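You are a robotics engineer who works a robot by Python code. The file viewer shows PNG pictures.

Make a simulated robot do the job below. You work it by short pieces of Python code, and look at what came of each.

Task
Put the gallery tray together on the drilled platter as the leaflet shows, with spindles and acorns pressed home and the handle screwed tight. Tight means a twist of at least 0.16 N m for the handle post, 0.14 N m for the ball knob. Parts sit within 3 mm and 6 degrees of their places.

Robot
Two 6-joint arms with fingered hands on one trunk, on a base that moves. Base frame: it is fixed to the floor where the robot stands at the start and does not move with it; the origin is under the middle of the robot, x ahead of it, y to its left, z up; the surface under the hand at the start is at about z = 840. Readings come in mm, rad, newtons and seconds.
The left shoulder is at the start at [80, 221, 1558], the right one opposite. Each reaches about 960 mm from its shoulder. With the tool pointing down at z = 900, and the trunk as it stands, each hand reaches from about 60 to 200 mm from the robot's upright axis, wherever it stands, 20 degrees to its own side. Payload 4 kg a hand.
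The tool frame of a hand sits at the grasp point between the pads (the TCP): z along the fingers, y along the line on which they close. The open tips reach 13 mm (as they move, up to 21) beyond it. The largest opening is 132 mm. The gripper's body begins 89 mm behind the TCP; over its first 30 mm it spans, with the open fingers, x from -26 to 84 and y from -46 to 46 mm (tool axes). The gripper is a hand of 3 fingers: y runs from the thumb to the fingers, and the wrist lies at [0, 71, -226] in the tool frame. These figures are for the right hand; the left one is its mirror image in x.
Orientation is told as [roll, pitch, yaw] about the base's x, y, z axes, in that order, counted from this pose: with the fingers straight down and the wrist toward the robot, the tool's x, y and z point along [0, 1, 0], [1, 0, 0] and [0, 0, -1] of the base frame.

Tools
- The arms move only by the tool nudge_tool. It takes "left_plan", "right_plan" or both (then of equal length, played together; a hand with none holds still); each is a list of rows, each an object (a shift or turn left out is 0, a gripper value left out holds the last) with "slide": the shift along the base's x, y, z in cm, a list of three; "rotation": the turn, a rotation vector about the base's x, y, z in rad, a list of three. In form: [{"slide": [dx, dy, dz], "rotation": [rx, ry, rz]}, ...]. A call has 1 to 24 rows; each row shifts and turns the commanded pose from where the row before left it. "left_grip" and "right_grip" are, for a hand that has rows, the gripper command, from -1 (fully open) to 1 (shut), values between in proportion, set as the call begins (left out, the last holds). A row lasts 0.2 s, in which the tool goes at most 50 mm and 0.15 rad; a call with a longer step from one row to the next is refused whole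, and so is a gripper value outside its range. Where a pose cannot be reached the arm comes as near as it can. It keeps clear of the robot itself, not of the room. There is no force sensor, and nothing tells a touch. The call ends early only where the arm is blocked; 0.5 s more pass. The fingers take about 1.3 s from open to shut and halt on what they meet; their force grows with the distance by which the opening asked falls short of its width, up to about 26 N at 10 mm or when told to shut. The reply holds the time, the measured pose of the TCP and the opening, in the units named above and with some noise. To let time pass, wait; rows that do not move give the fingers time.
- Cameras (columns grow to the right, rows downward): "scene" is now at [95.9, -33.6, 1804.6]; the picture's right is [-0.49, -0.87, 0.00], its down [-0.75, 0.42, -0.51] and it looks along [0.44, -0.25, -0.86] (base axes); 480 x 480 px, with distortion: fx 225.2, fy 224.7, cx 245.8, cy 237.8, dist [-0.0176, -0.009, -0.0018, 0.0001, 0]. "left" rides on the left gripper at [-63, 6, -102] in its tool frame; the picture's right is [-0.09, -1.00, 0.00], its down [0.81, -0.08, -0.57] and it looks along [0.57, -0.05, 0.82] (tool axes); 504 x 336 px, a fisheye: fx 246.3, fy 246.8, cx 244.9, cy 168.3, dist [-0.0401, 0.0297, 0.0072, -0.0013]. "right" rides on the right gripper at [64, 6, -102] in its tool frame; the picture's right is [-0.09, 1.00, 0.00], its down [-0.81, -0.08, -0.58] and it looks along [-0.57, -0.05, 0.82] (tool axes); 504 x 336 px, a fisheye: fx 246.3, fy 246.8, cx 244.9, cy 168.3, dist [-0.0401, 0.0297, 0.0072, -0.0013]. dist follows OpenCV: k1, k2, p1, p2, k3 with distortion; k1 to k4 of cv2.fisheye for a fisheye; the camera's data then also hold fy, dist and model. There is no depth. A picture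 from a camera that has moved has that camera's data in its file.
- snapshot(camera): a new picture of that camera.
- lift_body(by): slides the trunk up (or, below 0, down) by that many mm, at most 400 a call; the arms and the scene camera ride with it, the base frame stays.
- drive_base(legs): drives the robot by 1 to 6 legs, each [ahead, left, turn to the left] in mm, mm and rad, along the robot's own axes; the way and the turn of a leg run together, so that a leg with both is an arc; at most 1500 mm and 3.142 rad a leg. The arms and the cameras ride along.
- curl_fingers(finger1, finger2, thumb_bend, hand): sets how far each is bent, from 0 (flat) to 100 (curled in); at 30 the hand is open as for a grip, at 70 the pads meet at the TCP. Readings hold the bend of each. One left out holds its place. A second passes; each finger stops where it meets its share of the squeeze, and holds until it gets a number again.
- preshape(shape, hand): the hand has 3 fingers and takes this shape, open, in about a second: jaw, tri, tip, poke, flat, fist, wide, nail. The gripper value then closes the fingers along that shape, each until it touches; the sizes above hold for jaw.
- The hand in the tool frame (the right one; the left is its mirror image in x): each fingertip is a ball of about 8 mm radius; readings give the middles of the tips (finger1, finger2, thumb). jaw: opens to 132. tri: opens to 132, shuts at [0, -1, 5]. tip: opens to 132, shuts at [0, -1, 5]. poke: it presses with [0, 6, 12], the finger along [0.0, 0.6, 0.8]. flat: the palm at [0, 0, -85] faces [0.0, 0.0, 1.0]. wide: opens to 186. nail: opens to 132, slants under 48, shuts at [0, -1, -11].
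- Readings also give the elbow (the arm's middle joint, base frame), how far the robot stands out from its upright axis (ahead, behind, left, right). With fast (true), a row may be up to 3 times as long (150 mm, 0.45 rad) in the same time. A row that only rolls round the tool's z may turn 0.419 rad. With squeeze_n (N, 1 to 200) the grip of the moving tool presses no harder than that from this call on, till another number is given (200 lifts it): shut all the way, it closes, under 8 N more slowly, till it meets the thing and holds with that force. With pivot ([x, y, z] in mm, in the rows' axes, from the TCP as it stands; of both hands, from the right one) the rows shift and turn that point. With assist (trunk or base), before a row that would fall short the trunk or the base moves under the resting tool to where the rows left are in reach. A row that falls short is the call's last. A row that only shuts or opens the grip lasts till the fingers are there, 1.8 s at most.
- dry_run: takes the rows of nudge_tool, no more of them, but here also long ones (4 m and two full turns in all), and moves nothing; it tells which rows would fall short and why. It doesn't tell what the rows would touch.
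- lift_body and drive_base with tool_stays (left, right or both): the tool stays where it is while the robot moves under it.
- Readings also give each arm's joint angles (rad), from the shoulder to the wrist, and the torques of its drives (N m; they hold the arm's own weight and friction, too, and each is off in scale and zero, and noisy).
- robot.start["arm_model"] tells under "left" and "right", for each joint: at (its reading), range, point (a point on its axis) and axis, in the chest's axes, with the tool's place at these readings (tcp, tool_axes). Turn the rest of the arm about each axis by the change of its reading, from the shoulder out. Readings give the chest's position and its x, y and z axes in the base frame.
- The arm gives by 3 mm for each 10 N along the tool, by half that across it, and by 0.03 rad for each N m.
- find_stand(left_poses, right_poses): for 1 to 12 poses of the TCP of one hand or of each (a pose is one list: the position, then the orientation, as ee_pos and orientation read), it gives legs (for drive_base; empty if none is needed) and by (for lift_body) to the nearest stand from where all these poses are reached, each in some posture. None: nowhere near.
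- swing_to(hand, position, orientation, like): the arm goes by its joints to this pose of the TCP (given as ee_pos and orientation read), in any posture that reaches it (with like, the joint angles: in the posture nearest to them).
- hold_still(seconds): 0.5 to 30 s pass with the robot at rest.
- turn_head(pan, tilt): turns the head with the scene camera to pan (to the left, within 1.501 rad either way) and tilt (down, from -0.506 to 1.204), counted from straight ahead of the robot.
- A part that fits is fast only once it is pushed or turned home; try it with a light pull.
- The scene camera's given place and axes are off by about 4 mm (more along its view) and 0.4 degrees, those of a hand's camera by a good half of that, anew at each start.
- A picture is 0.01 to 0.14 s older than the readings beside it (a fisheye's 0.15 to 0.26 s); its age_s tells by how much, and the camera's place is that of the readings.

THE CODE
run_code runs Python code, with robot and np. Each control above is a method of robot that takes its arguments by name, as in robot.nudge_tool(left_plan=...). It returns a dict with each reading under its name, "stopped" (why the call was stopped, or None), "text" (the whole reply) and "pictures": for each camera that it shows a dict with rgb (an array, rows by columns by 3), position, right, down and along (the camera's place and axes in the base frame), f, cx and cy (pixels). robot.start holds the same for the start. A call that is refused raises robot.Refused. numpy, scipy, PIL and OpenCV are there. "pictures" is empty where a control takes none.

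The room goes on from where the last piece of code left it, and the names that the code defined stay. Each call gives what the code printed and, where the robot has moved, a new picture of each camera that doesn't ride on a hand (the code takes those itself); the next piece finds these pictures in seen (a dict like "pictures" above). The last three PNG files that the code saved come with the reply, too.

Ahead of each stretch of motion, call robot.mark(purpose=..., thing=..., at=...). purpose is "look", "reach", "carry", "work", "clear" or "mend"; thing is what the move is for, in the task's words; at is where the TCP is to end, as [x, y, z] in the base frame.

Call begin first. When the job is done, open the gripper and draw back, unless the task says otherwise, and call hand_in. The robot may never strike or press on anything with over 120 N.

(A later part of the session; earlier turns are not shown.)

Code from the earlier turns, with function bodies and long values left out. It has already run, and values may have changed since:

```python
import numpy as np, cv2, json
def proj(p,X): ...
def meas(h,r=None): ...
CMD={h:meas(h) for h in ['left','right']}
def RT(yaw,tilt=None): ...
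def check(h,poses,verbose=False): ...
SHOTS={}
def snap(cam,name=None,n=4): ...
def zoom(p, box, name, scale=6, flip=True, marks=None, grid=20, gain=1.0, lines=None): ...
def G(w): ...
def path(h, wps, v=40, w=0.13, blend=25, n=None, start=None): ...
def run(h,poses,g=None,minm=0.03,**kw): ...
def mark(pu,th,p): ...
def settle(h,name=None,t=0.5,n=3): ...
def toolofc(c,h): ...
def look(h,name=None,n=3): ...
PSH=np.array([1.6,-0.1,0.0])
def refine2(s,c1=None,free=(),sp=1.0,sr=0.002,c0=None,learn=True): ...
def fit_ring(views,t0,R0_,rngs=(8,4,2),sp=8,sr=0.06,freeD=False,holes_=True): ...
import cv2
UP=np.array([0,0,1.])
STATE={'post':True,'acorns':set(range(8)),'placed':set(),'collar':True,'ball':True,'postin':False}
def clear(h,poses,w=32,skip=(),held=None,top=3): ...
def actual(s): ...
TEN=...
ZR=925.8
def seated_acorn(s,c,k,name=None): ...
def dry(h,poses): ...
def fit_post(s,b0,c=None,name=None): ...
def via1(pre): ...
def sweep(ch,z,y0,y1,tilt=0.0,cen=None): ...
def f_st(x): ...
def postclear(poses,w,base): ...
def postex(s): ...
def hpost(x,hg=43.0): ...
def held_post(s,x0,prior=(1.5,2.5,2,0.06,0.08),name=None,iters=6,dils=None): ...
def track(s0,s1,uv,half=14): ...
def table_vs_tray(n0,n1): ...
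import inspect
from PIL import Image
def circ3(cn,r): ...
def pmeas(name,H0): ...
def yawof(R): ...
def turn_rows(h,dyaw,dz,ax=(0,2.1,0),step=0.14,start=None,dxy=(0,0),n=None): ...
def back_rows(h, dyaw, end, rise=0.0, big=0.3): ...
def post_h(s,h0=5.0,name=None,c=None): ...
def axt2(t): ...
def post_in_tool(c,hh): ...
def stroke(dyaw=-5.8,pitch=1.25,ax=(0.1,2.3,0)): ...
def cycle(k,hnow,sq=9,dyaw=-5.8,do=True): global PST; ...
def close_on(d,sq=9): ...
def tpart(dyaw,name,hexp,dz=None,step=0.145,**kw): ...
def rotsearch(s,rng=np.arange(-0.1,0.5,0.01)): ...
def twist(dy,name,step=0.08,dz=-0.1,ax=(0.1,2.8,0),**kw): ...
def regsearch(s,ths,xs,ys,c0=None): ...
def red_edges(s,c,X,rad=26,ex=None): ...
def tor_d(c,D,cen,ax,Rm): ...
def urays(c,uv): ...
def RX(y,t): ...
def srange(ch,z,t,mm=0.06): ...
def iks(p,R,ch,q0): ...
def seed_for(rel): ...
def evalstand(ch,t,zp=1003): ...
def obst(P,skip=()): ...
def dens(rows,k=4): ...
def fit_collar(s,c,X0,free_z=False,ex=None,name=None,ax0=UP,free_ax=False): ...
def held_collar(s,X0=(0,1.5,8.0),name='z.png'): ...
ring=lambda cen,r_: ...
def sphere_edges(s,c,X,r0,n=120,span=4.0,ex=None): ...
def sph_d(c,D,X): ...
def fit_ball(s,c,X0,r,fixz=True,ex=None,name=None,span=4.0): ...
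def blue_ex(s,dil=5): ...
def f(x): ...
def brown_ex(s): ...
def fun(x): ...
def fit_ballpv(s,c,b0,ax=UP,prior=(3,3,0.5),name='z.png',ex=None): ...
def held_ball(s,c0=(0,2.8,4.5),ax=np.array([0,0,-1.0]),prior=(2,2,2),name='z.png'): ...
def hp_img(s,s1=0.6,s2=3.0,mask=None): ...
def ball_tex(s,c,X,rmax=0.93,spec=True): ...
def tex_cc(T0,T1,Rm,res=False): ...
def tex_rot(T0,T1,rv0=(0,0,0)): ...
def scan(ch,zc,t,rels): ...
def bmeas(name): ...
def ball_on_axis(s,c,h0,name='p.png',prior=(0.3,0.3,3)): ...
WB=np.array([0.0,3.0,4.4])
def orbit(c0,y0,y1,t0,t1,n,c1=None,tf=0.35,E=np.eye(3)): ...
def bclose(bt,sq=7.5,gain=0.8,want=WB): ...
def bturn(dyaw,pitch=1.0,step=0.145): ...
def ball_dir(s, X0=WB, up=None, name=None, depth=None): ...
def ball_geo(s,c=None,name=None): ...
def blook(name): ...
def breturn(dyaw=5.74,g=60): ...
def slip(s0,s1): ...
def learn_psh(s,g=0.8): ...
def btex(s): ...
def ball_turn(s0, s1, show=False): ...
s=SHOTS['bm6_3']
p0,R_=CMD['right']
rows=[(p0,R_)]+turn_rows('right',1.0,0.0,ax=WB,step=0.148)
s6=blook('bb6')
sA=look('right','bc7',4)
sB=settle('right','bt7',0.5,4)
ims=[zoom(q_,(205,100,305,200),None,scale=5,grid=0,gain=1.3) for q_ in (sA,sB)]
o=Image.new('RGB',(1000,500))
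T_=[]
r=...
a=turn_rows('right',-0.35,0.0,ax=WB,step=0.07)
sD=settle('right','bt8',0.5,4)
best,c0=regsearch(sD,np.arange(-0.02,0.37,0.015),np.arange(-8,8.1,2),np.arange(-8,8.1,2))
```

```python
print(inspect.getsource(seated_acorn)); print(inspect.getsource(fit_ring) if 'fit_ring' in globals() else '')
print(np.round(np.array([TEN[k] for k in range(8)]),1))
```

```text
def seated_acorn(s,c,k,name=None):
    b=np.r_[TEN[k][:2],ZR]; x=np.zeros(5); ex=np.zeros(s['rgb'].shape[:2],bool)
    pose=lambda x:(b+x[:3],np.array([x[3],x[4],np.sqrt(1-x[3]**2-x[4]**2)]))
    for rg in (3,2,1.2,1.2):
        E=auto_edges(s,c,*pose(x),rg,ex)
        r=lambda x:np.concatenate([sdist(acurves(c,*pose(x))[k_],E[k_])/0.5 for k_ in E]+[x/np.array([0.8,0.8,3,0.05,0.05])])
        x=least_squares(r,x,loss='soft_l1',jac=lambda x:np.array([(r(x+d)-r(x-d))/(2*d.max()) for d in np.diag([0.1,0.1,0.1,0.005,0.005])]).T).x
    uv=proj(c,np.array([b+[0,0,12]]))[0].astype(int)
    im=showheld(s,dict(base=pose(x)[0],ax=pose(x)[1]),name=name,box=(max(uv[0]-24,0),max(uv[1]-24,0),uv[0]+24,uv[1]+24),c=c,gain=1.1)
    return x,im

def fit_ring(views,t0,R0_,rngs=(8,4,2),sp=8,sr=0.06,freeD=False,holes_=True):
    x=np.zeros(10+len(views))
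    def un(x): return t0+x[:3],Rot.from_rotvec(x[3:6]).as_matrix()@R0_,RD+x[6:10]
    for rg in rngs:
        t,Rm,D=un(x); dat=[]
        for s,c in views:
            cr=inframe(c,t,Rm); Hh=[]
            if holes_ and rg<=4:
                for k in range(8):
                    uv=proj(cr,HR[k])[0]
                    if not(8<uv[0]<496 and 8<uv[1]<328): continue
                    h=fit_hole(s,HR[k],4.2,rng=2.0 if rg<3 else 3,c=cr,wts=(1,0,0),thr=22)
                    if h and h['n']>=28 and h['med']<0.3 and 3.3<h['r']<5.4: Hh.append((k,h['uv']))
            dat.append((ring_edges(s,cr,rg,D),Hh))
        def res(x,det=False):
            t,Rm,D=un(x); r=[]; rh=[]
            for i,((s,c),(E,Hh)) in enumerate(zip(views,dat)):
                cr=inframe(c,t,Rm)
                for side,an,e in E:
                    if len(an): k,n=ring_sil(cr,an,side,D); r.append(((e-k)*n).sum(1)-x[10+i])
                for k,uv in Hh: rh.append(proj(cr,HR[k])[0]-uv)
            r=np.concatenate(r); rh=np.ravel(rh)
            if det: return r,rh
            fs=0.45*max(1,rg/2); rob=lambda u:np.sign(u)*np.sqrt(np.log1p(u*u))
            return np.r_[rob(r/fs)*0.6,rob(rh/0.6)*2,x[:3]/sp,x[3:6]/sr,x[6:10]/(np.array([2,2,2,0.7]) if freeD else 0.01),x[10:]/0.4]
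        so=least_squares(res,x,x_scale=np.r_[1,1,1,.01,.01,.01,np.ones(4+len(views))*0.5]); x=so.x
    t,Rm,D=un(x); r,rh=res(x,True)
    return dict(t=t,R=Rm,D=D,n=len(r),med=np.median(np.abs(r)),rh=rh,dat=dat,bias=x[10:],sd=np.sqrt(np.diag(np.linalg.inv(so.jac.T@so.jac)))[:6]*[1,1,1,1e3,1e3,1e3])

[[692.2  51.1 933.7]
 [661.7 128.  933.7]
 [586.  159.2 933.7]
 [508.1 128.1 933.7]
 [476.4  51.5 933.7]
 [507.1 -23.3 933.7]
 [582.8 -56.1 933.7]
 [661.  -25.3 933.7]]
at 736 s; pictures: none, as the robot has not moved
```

```python
PSH_now=PSH.copy(); cams={}
PSH[:]=[2.92,-0.12,0]
for n in ('phov','pon2','pt1','pt2','pb3','pt5','pt6','pt7','pt8','pb6','pc6','pt9','pt10'):
    cams[n]=refine2(SHOTS[n],learn=False)
PSH[:]=PSH_now
for n in ('bb1','bm2','be2','bm4','be5','bm6_0','bm6_1','bm6_2','bb6','bt7','bt8','bc6'):
    cams[n+'_']=SHOTS[n]['c']
print({n:c_['info'][3] for n,c_ in cams.items()})
SHOTS_=lambda n:SHOTS[n[:-1]] if n.endswith('_') else SHOTS[n]
out={}
for k in range(8):
    b=np.r_[TEN[k][:2],ZR]; L=[]
    for n,c_ in cams.items():
        if n=='pb6' or c_['info'][3]<0.6: continue
        s_=SHOTS_(n); uv=np.array(proj(c_,np.array([b,b+[0,0,25]]))); 
        if uv[:,0].min()<30 or uv[:,0].max()>474 or uv[:,1].min()<24 or uv[:,1].max()>312: continue
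        m=uv.mean(0).astype(int); ex=blue_ex(s_,1)[m[1]-16:m[1]+17,m[0]-16:m[0]+17].mean(); br=s_['rgb'][m[1]-3:m[1]+4,m[0]-3:m[0]+4].mean((0,1))
        d=b-c_['position']; el=np.degrees(np.arcsin(-d[2]/np.linalg.norm(d)))
        if br[0]>110 and br[0]>br[2]+20 and ex<0.2: L.append((round(el),round(np.linalg.norm(d)),n))
    out[k]=sorted(L)[:5]; print(k,out[k])
o=Image.new('RGB',(200*8,200*3))
for k in range(8):
    zs=[]
    for j,(el,d_,n) in enumerate(out[k][:3]):
        try:
            x,im=seated_acorn(SHOTS_(n),cams[n],k); zs.append(x.round(2).tolist()); o.paste(im.resize((200,200)),(200*k,200*j))
        except Exception as e: zs.append(str(e)[:30])
    print(k,zs)
o.save('z.png')
```

```text
{'phov': 0.84, 'pon2': 0.81, 'pt1': 0.75, 'pt2': 0.82, 'pb3': 0.8, 'pt5': 0.81, 'pt6': 0.75, 'pt7': 0.74, 'pt8': 0.81, 'pb6': 0.71, 'pc6': 0.71, 'pt9': 0.69, 'pt10': 0.73, 'bb1_': 0.69, 'bm2_': 0.81, 'be2_': 0.71, 'bm4_': 0.81, 'be5_': 0.71, 'bm6_0_': 0.69, 'bm6_1_': 0.8, 'bm6_2_': 0.76, 'bb6_': 0.73, 'bt7_': 0.72, 'bt8_': 0.72, 'bc6_': 0.74}
0 [(31, 161, 'pt6'), (32, 163, 'pt1'), (35, 150, 'pb3'), (35, 151, 'pon2'), (39, 159, 'phov')]
1 [(31, 163, 'pt8'), (31, 164, 'pt2'), (31, 164, 'pt5'), (41, 249, 'bm6_0_'), (46, 228, 'bm6_1_')]
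2 [(27, 187, 'pt2'), (33, 151, 'pt9'), (44, 235, 'bc6_'), (44, 238, 'bb1_'), (58, 190, 'bt7_')]
3 [(30, 166, 'pt7'), (41, 248, 'bc6_'), (41, 251, 'bb1_'), (43, 235, 'bt8_'), (43, 242, 'be5_')]
4 [(34, 154, 'pon2'), (38, 162, 'phov'), (40, 249, 'bt8_'), (42, 243, 'bt7_'), (43, 240, 'bc6_')]
5 [(31, 163, 'pt10'), (41, 246, 'bb6_'), (43, 241, 'bm6_2_'), (45, 233, 'be5_'), (46, 235, 'be2_')]
6 [(31, 160, 'pc6'), (43, 238, 'bb6_'), (45, 228, 'bt7_'), (46, 227, 'bm4_'), (47, 225, 'bm6_1_')]
7 [(27, 188, 'pt1'), (42, 246, 'bm6_1_'), (42, 247, 'bm4_'), (42, 248, 'bm2_'), (45, 230, 'bm6_2_')]
0 [[-2.26, 0.31, 1.1, 0.09, 0.02], 'resize only works on single-se', [-2.37, 0.15, 1.28, 0.09, 0.02], 'resize only works on single-se', [-3.17, -1.95, 1.79, 0.11, 0.02], 'resize only works on single-se']
1 [[-0.16, -1.13, 0.77, -0.03, 0.0], 'resize only works on single-se', [-0.49, -1.07, 0.57, -0.03, 0.0], 'resize only works on single-se', [-0.46, -1.09, 0.72, -0.02, -0.0], 'resize only works on single-se']
2 [[-0.55, -3.59, 1.98, 0.01, 0.03], 'resize only works on single-se', [-0.14, -0.81, 0.9, -0.04, 0.02], 'resize only works on single-se', [-0.41, -0.42, 0.92, -0.03, 0.0], 'resize only works on single-se']
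3 [[1.68, -0.62, 1.01, -0.0, -0.0], 'resize only works on single-se', [0.27, -0.23, 0.38, 0.0, -0.01], 'resize only works on single-se', [0.18, 0.09, -0.06, -0.02, 0.01], 'resize only works on single-se']
4 [[-0.52, -0.1, -0.26, -0.03, 0.01], 'resize only works on single-se', [0.64, -0.73, 0.83, -0.01, 0.03], 'resize only works on single-se', [0.83, -1.04, 1.66, 0.04, 0.04], 'resize only works on single-se']
5 [[-0.33, 1.12, 0.91, 0.06, -0.17], 'resize only works on single-se', [1.99, -0.92, 1.57, 0.01, -0.02], 'resize only works on single-se', [2.36, 0.07, 1.09, -0.04, -0.08], 'resize only works on single-se']
6 [[0.29, -2.75, -0.2, 0.04, 0.0], 'resize only works on single-se', [2.41, -0.65, 1.41, -0.0, 0.01], 'resize only works on single-se', [2.84, -0.49, 1.88, -0.02, 0.03], 'resize only works on single-se']
7 [[-0.81, -0.21, -0.35, 0.01, -0.05], 'resize only works on single-se', [-1.06, 1.81, 0.58, 0.05, -0.11], 'resize only works on single-se', [-0.29, -0.56, 1.59, -0.04, 0.06], 'resize only works on single-se']
at 736 s; pictures: z.png
```

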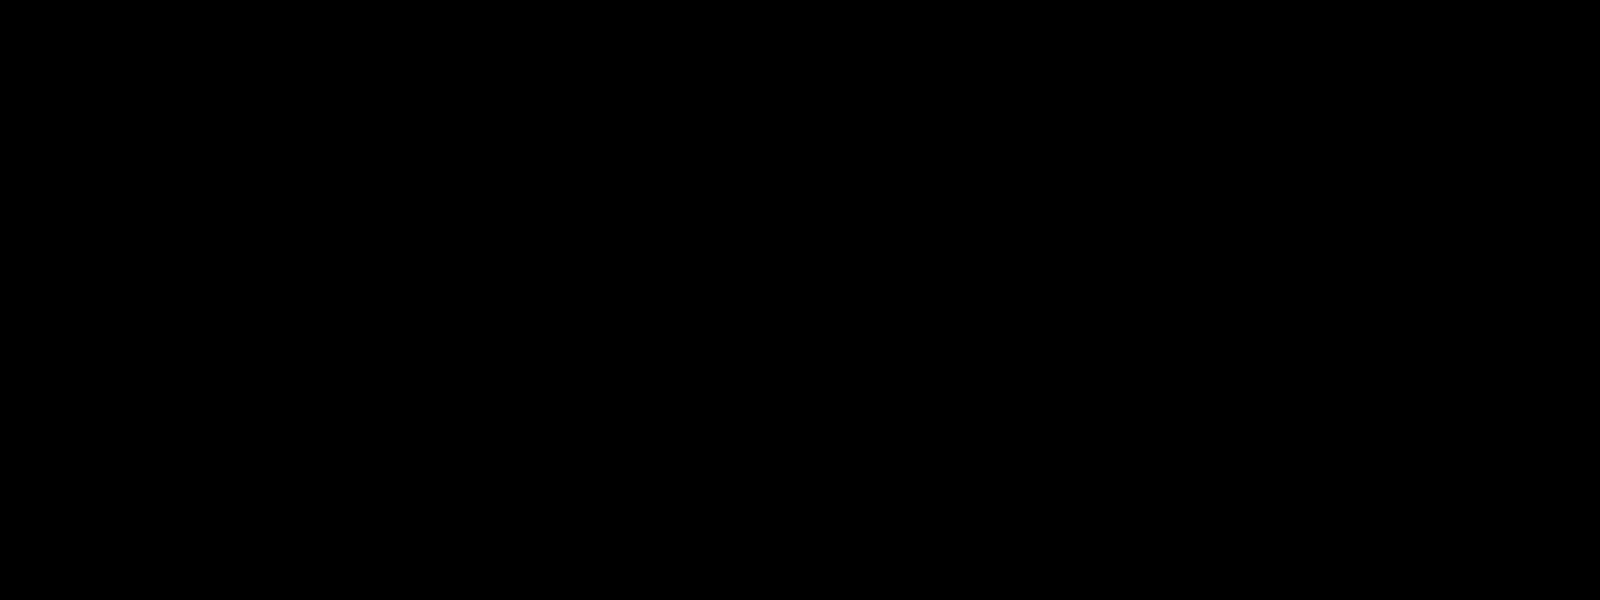

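```python
def virt(s,c,X,half=22,N=260,gain=1.3):
    d=X-c['position']; d/=np.linalg.norm(d); rt=np.cross(d,UP); rt/=np.linalg.norm(rt); up=np.cross(rt,d)
    g=np.linspace(-half,half,N); U,V_=np.meshgrid(g,-g); Q=X+U[...,None]*rt+V_[...,None]*up
    uv=np.array(proj(c,Q.reshape(-1,3))).reshape(N,N,2).astype(np.float32)
    im=cv2.remap(s.get('rgbf',s['rgb']).astype(np.float32),uv[...,0],uv[...,1],cv2.INTER_CUBIC)
    return Image.fromarray((255*(np.clip(im,0,255)/255)**(1/gain)).astype(np.uint8))
o=Image.new('RGB',(300*4,300*4))
for k in range(8):
    for j,(el,d_,n) in enumerate(out[k][:2]):
        o.paste(virt(SHOTS_(n),cams[n],np.r_[TEN[k][:2],ZR+7],N=300),(300*(k%4),300*(2*(k//4)+j)))
o.save('z.png')
```

```text
at 736 s; pictures: z.png
```

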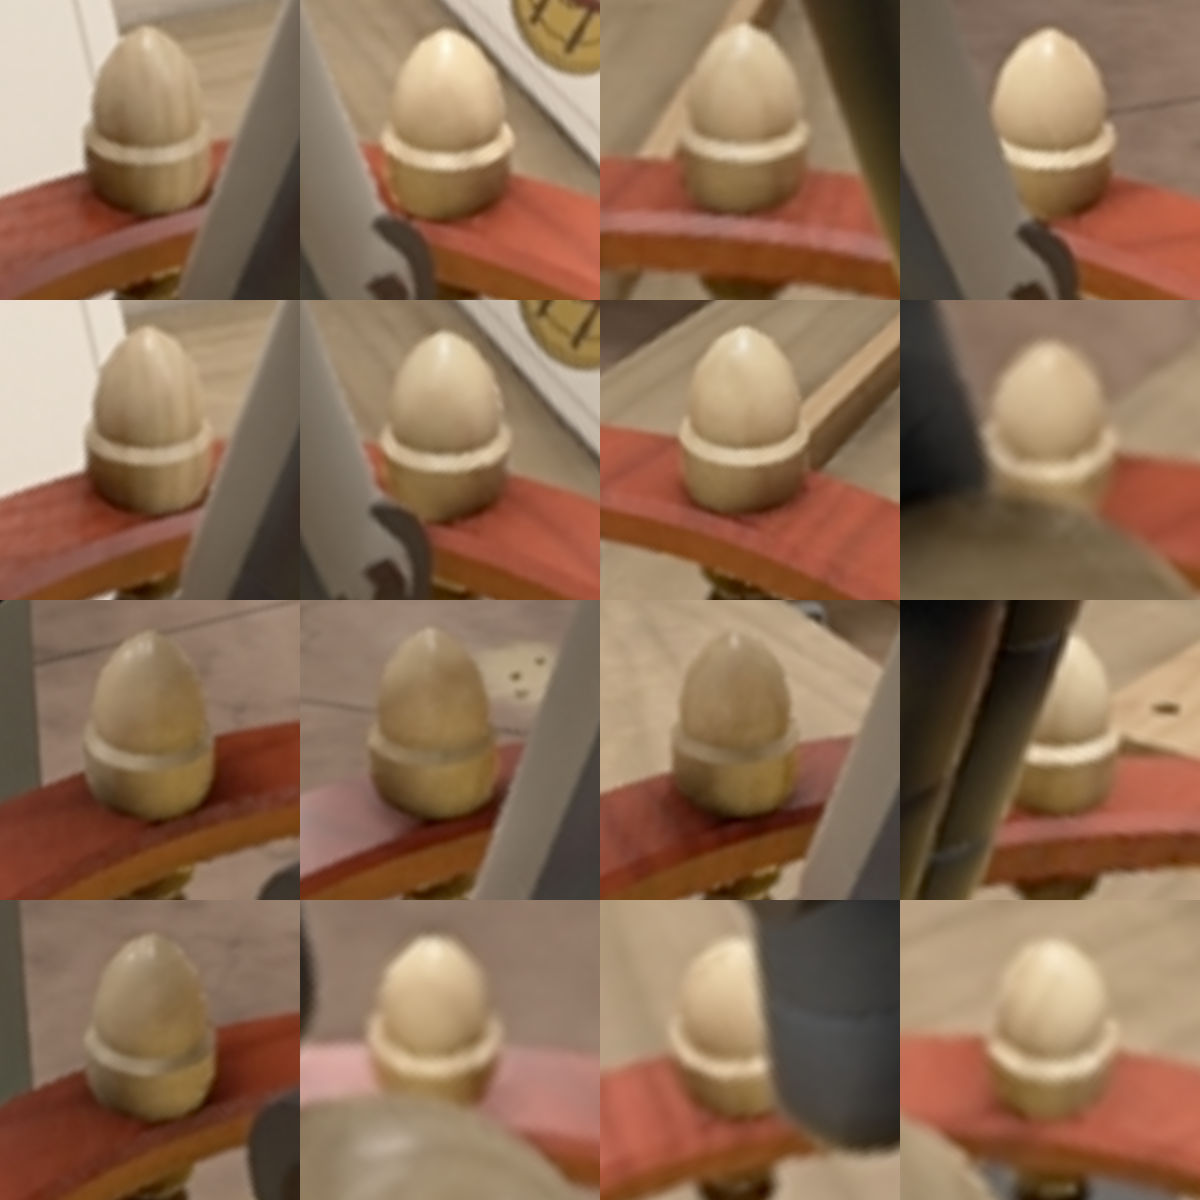

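```python
learn_psh(sD,0.9)
pa_,Ra_=actual(sD); CEN=(pa_+Ra_@sD['bt'])[:2]; print(CEN)
p0,R_=CMD['right']; offs=pa_-p0
p1=p0+[0,0,3.0]
end=(np.array([555,-165,1075.]),RT(-2.45))
rows=[(p0+[0,0,1.5],R_),(p1,R_)]+path('right',[(p1+[0,0,62],R_),end],v=36,blend=22,start=(p1,R_))
STATE['ball']=False
print(len(rows),check('right',rows)[:2],clear('right',[(p+np.array([-1,-2,3.]),R) for p,R in dens(rows)[8:]],66,top=3),dry('right',rows))
assert check('right',rows)[0]>0.05
mark('clear','ball knob',end[0])
run('right',rows,g=G(70),squeeze_n=200)
s=settle('right','final',0.6,4)
Image.fromarray(s['rgb'].astype(np.uint8)).resize((1008,672),Image.LANCZOS).save('q.png')
sc=snap('scene','sc_f'); zoom(sc,(120,140,350,290),'z.png',scale=5,flip=False,grid=0)
print(meas('right')[0],meas('left')[0],s['w'])
```

```text
PSH [10.97  1.66  0.11]
[573.62  51.19]
13 (np.float64(0.402), np.float64(0.0001)) [('postin', 11.2, 0), ('t1', 46.7, 0), ('t2', 55.6, 0)] True
[ 552.78 -166.21 1078.6 ] [ 333.74  286.35 1082.7 ] 70.1
at 740 s; pictures: scene, q.png, z.png
```

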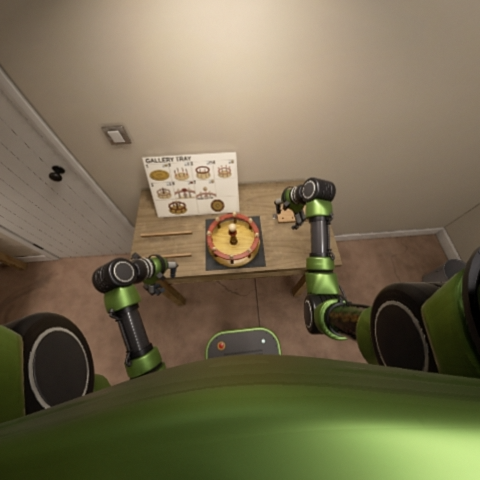

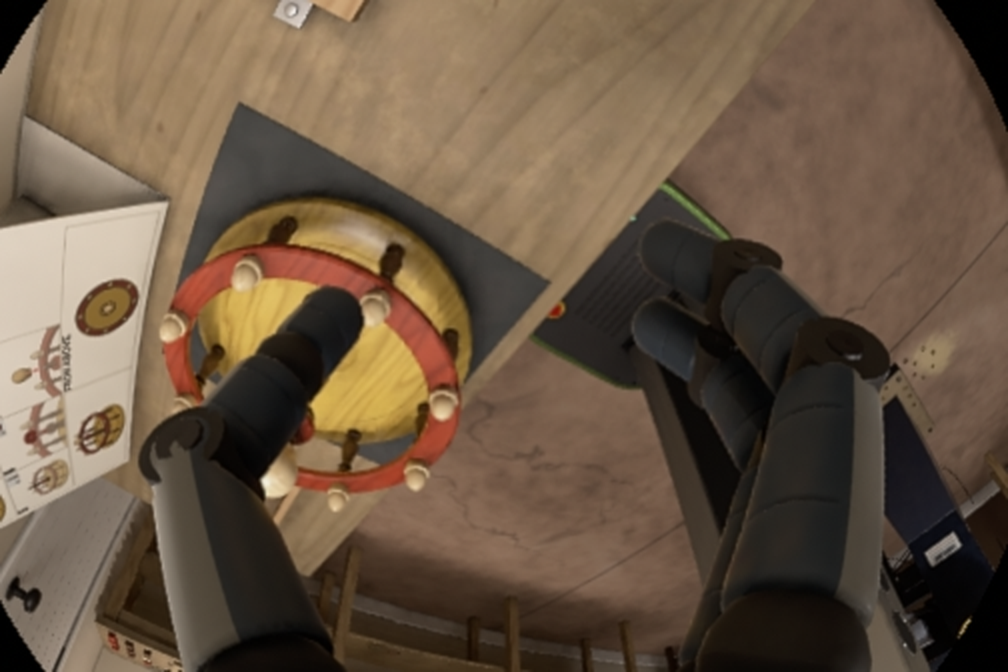

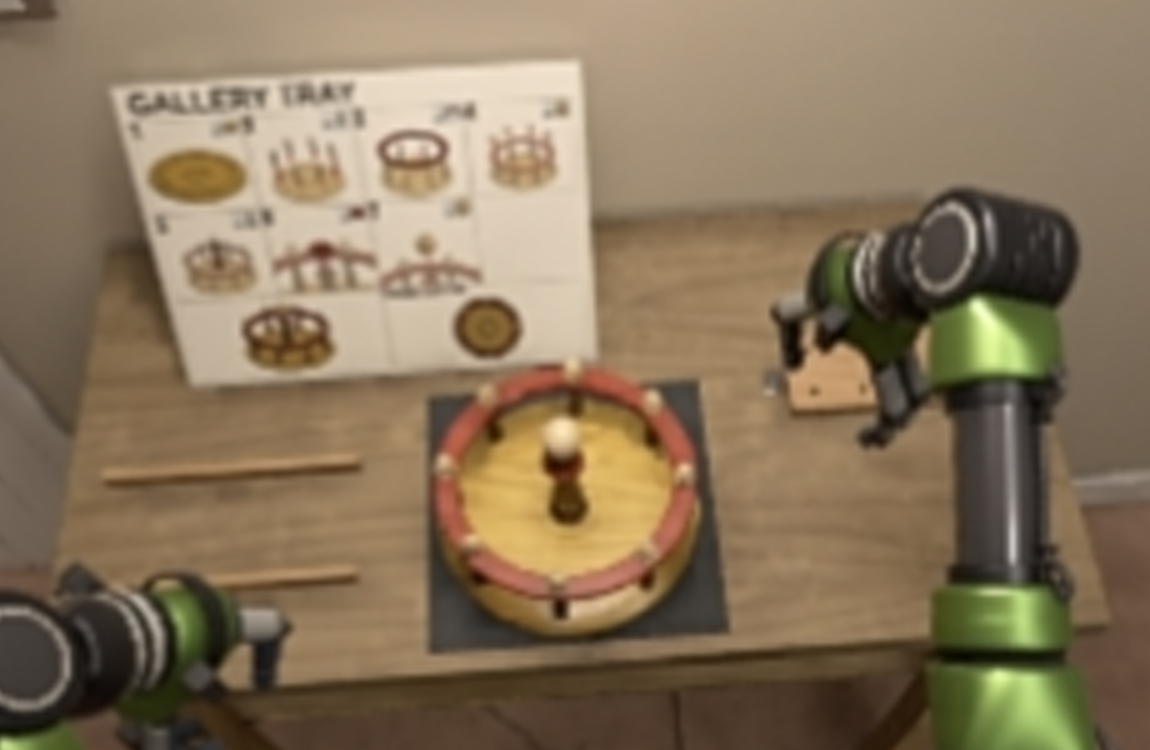

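Request:
hand_in()

```text
Handed in.
```

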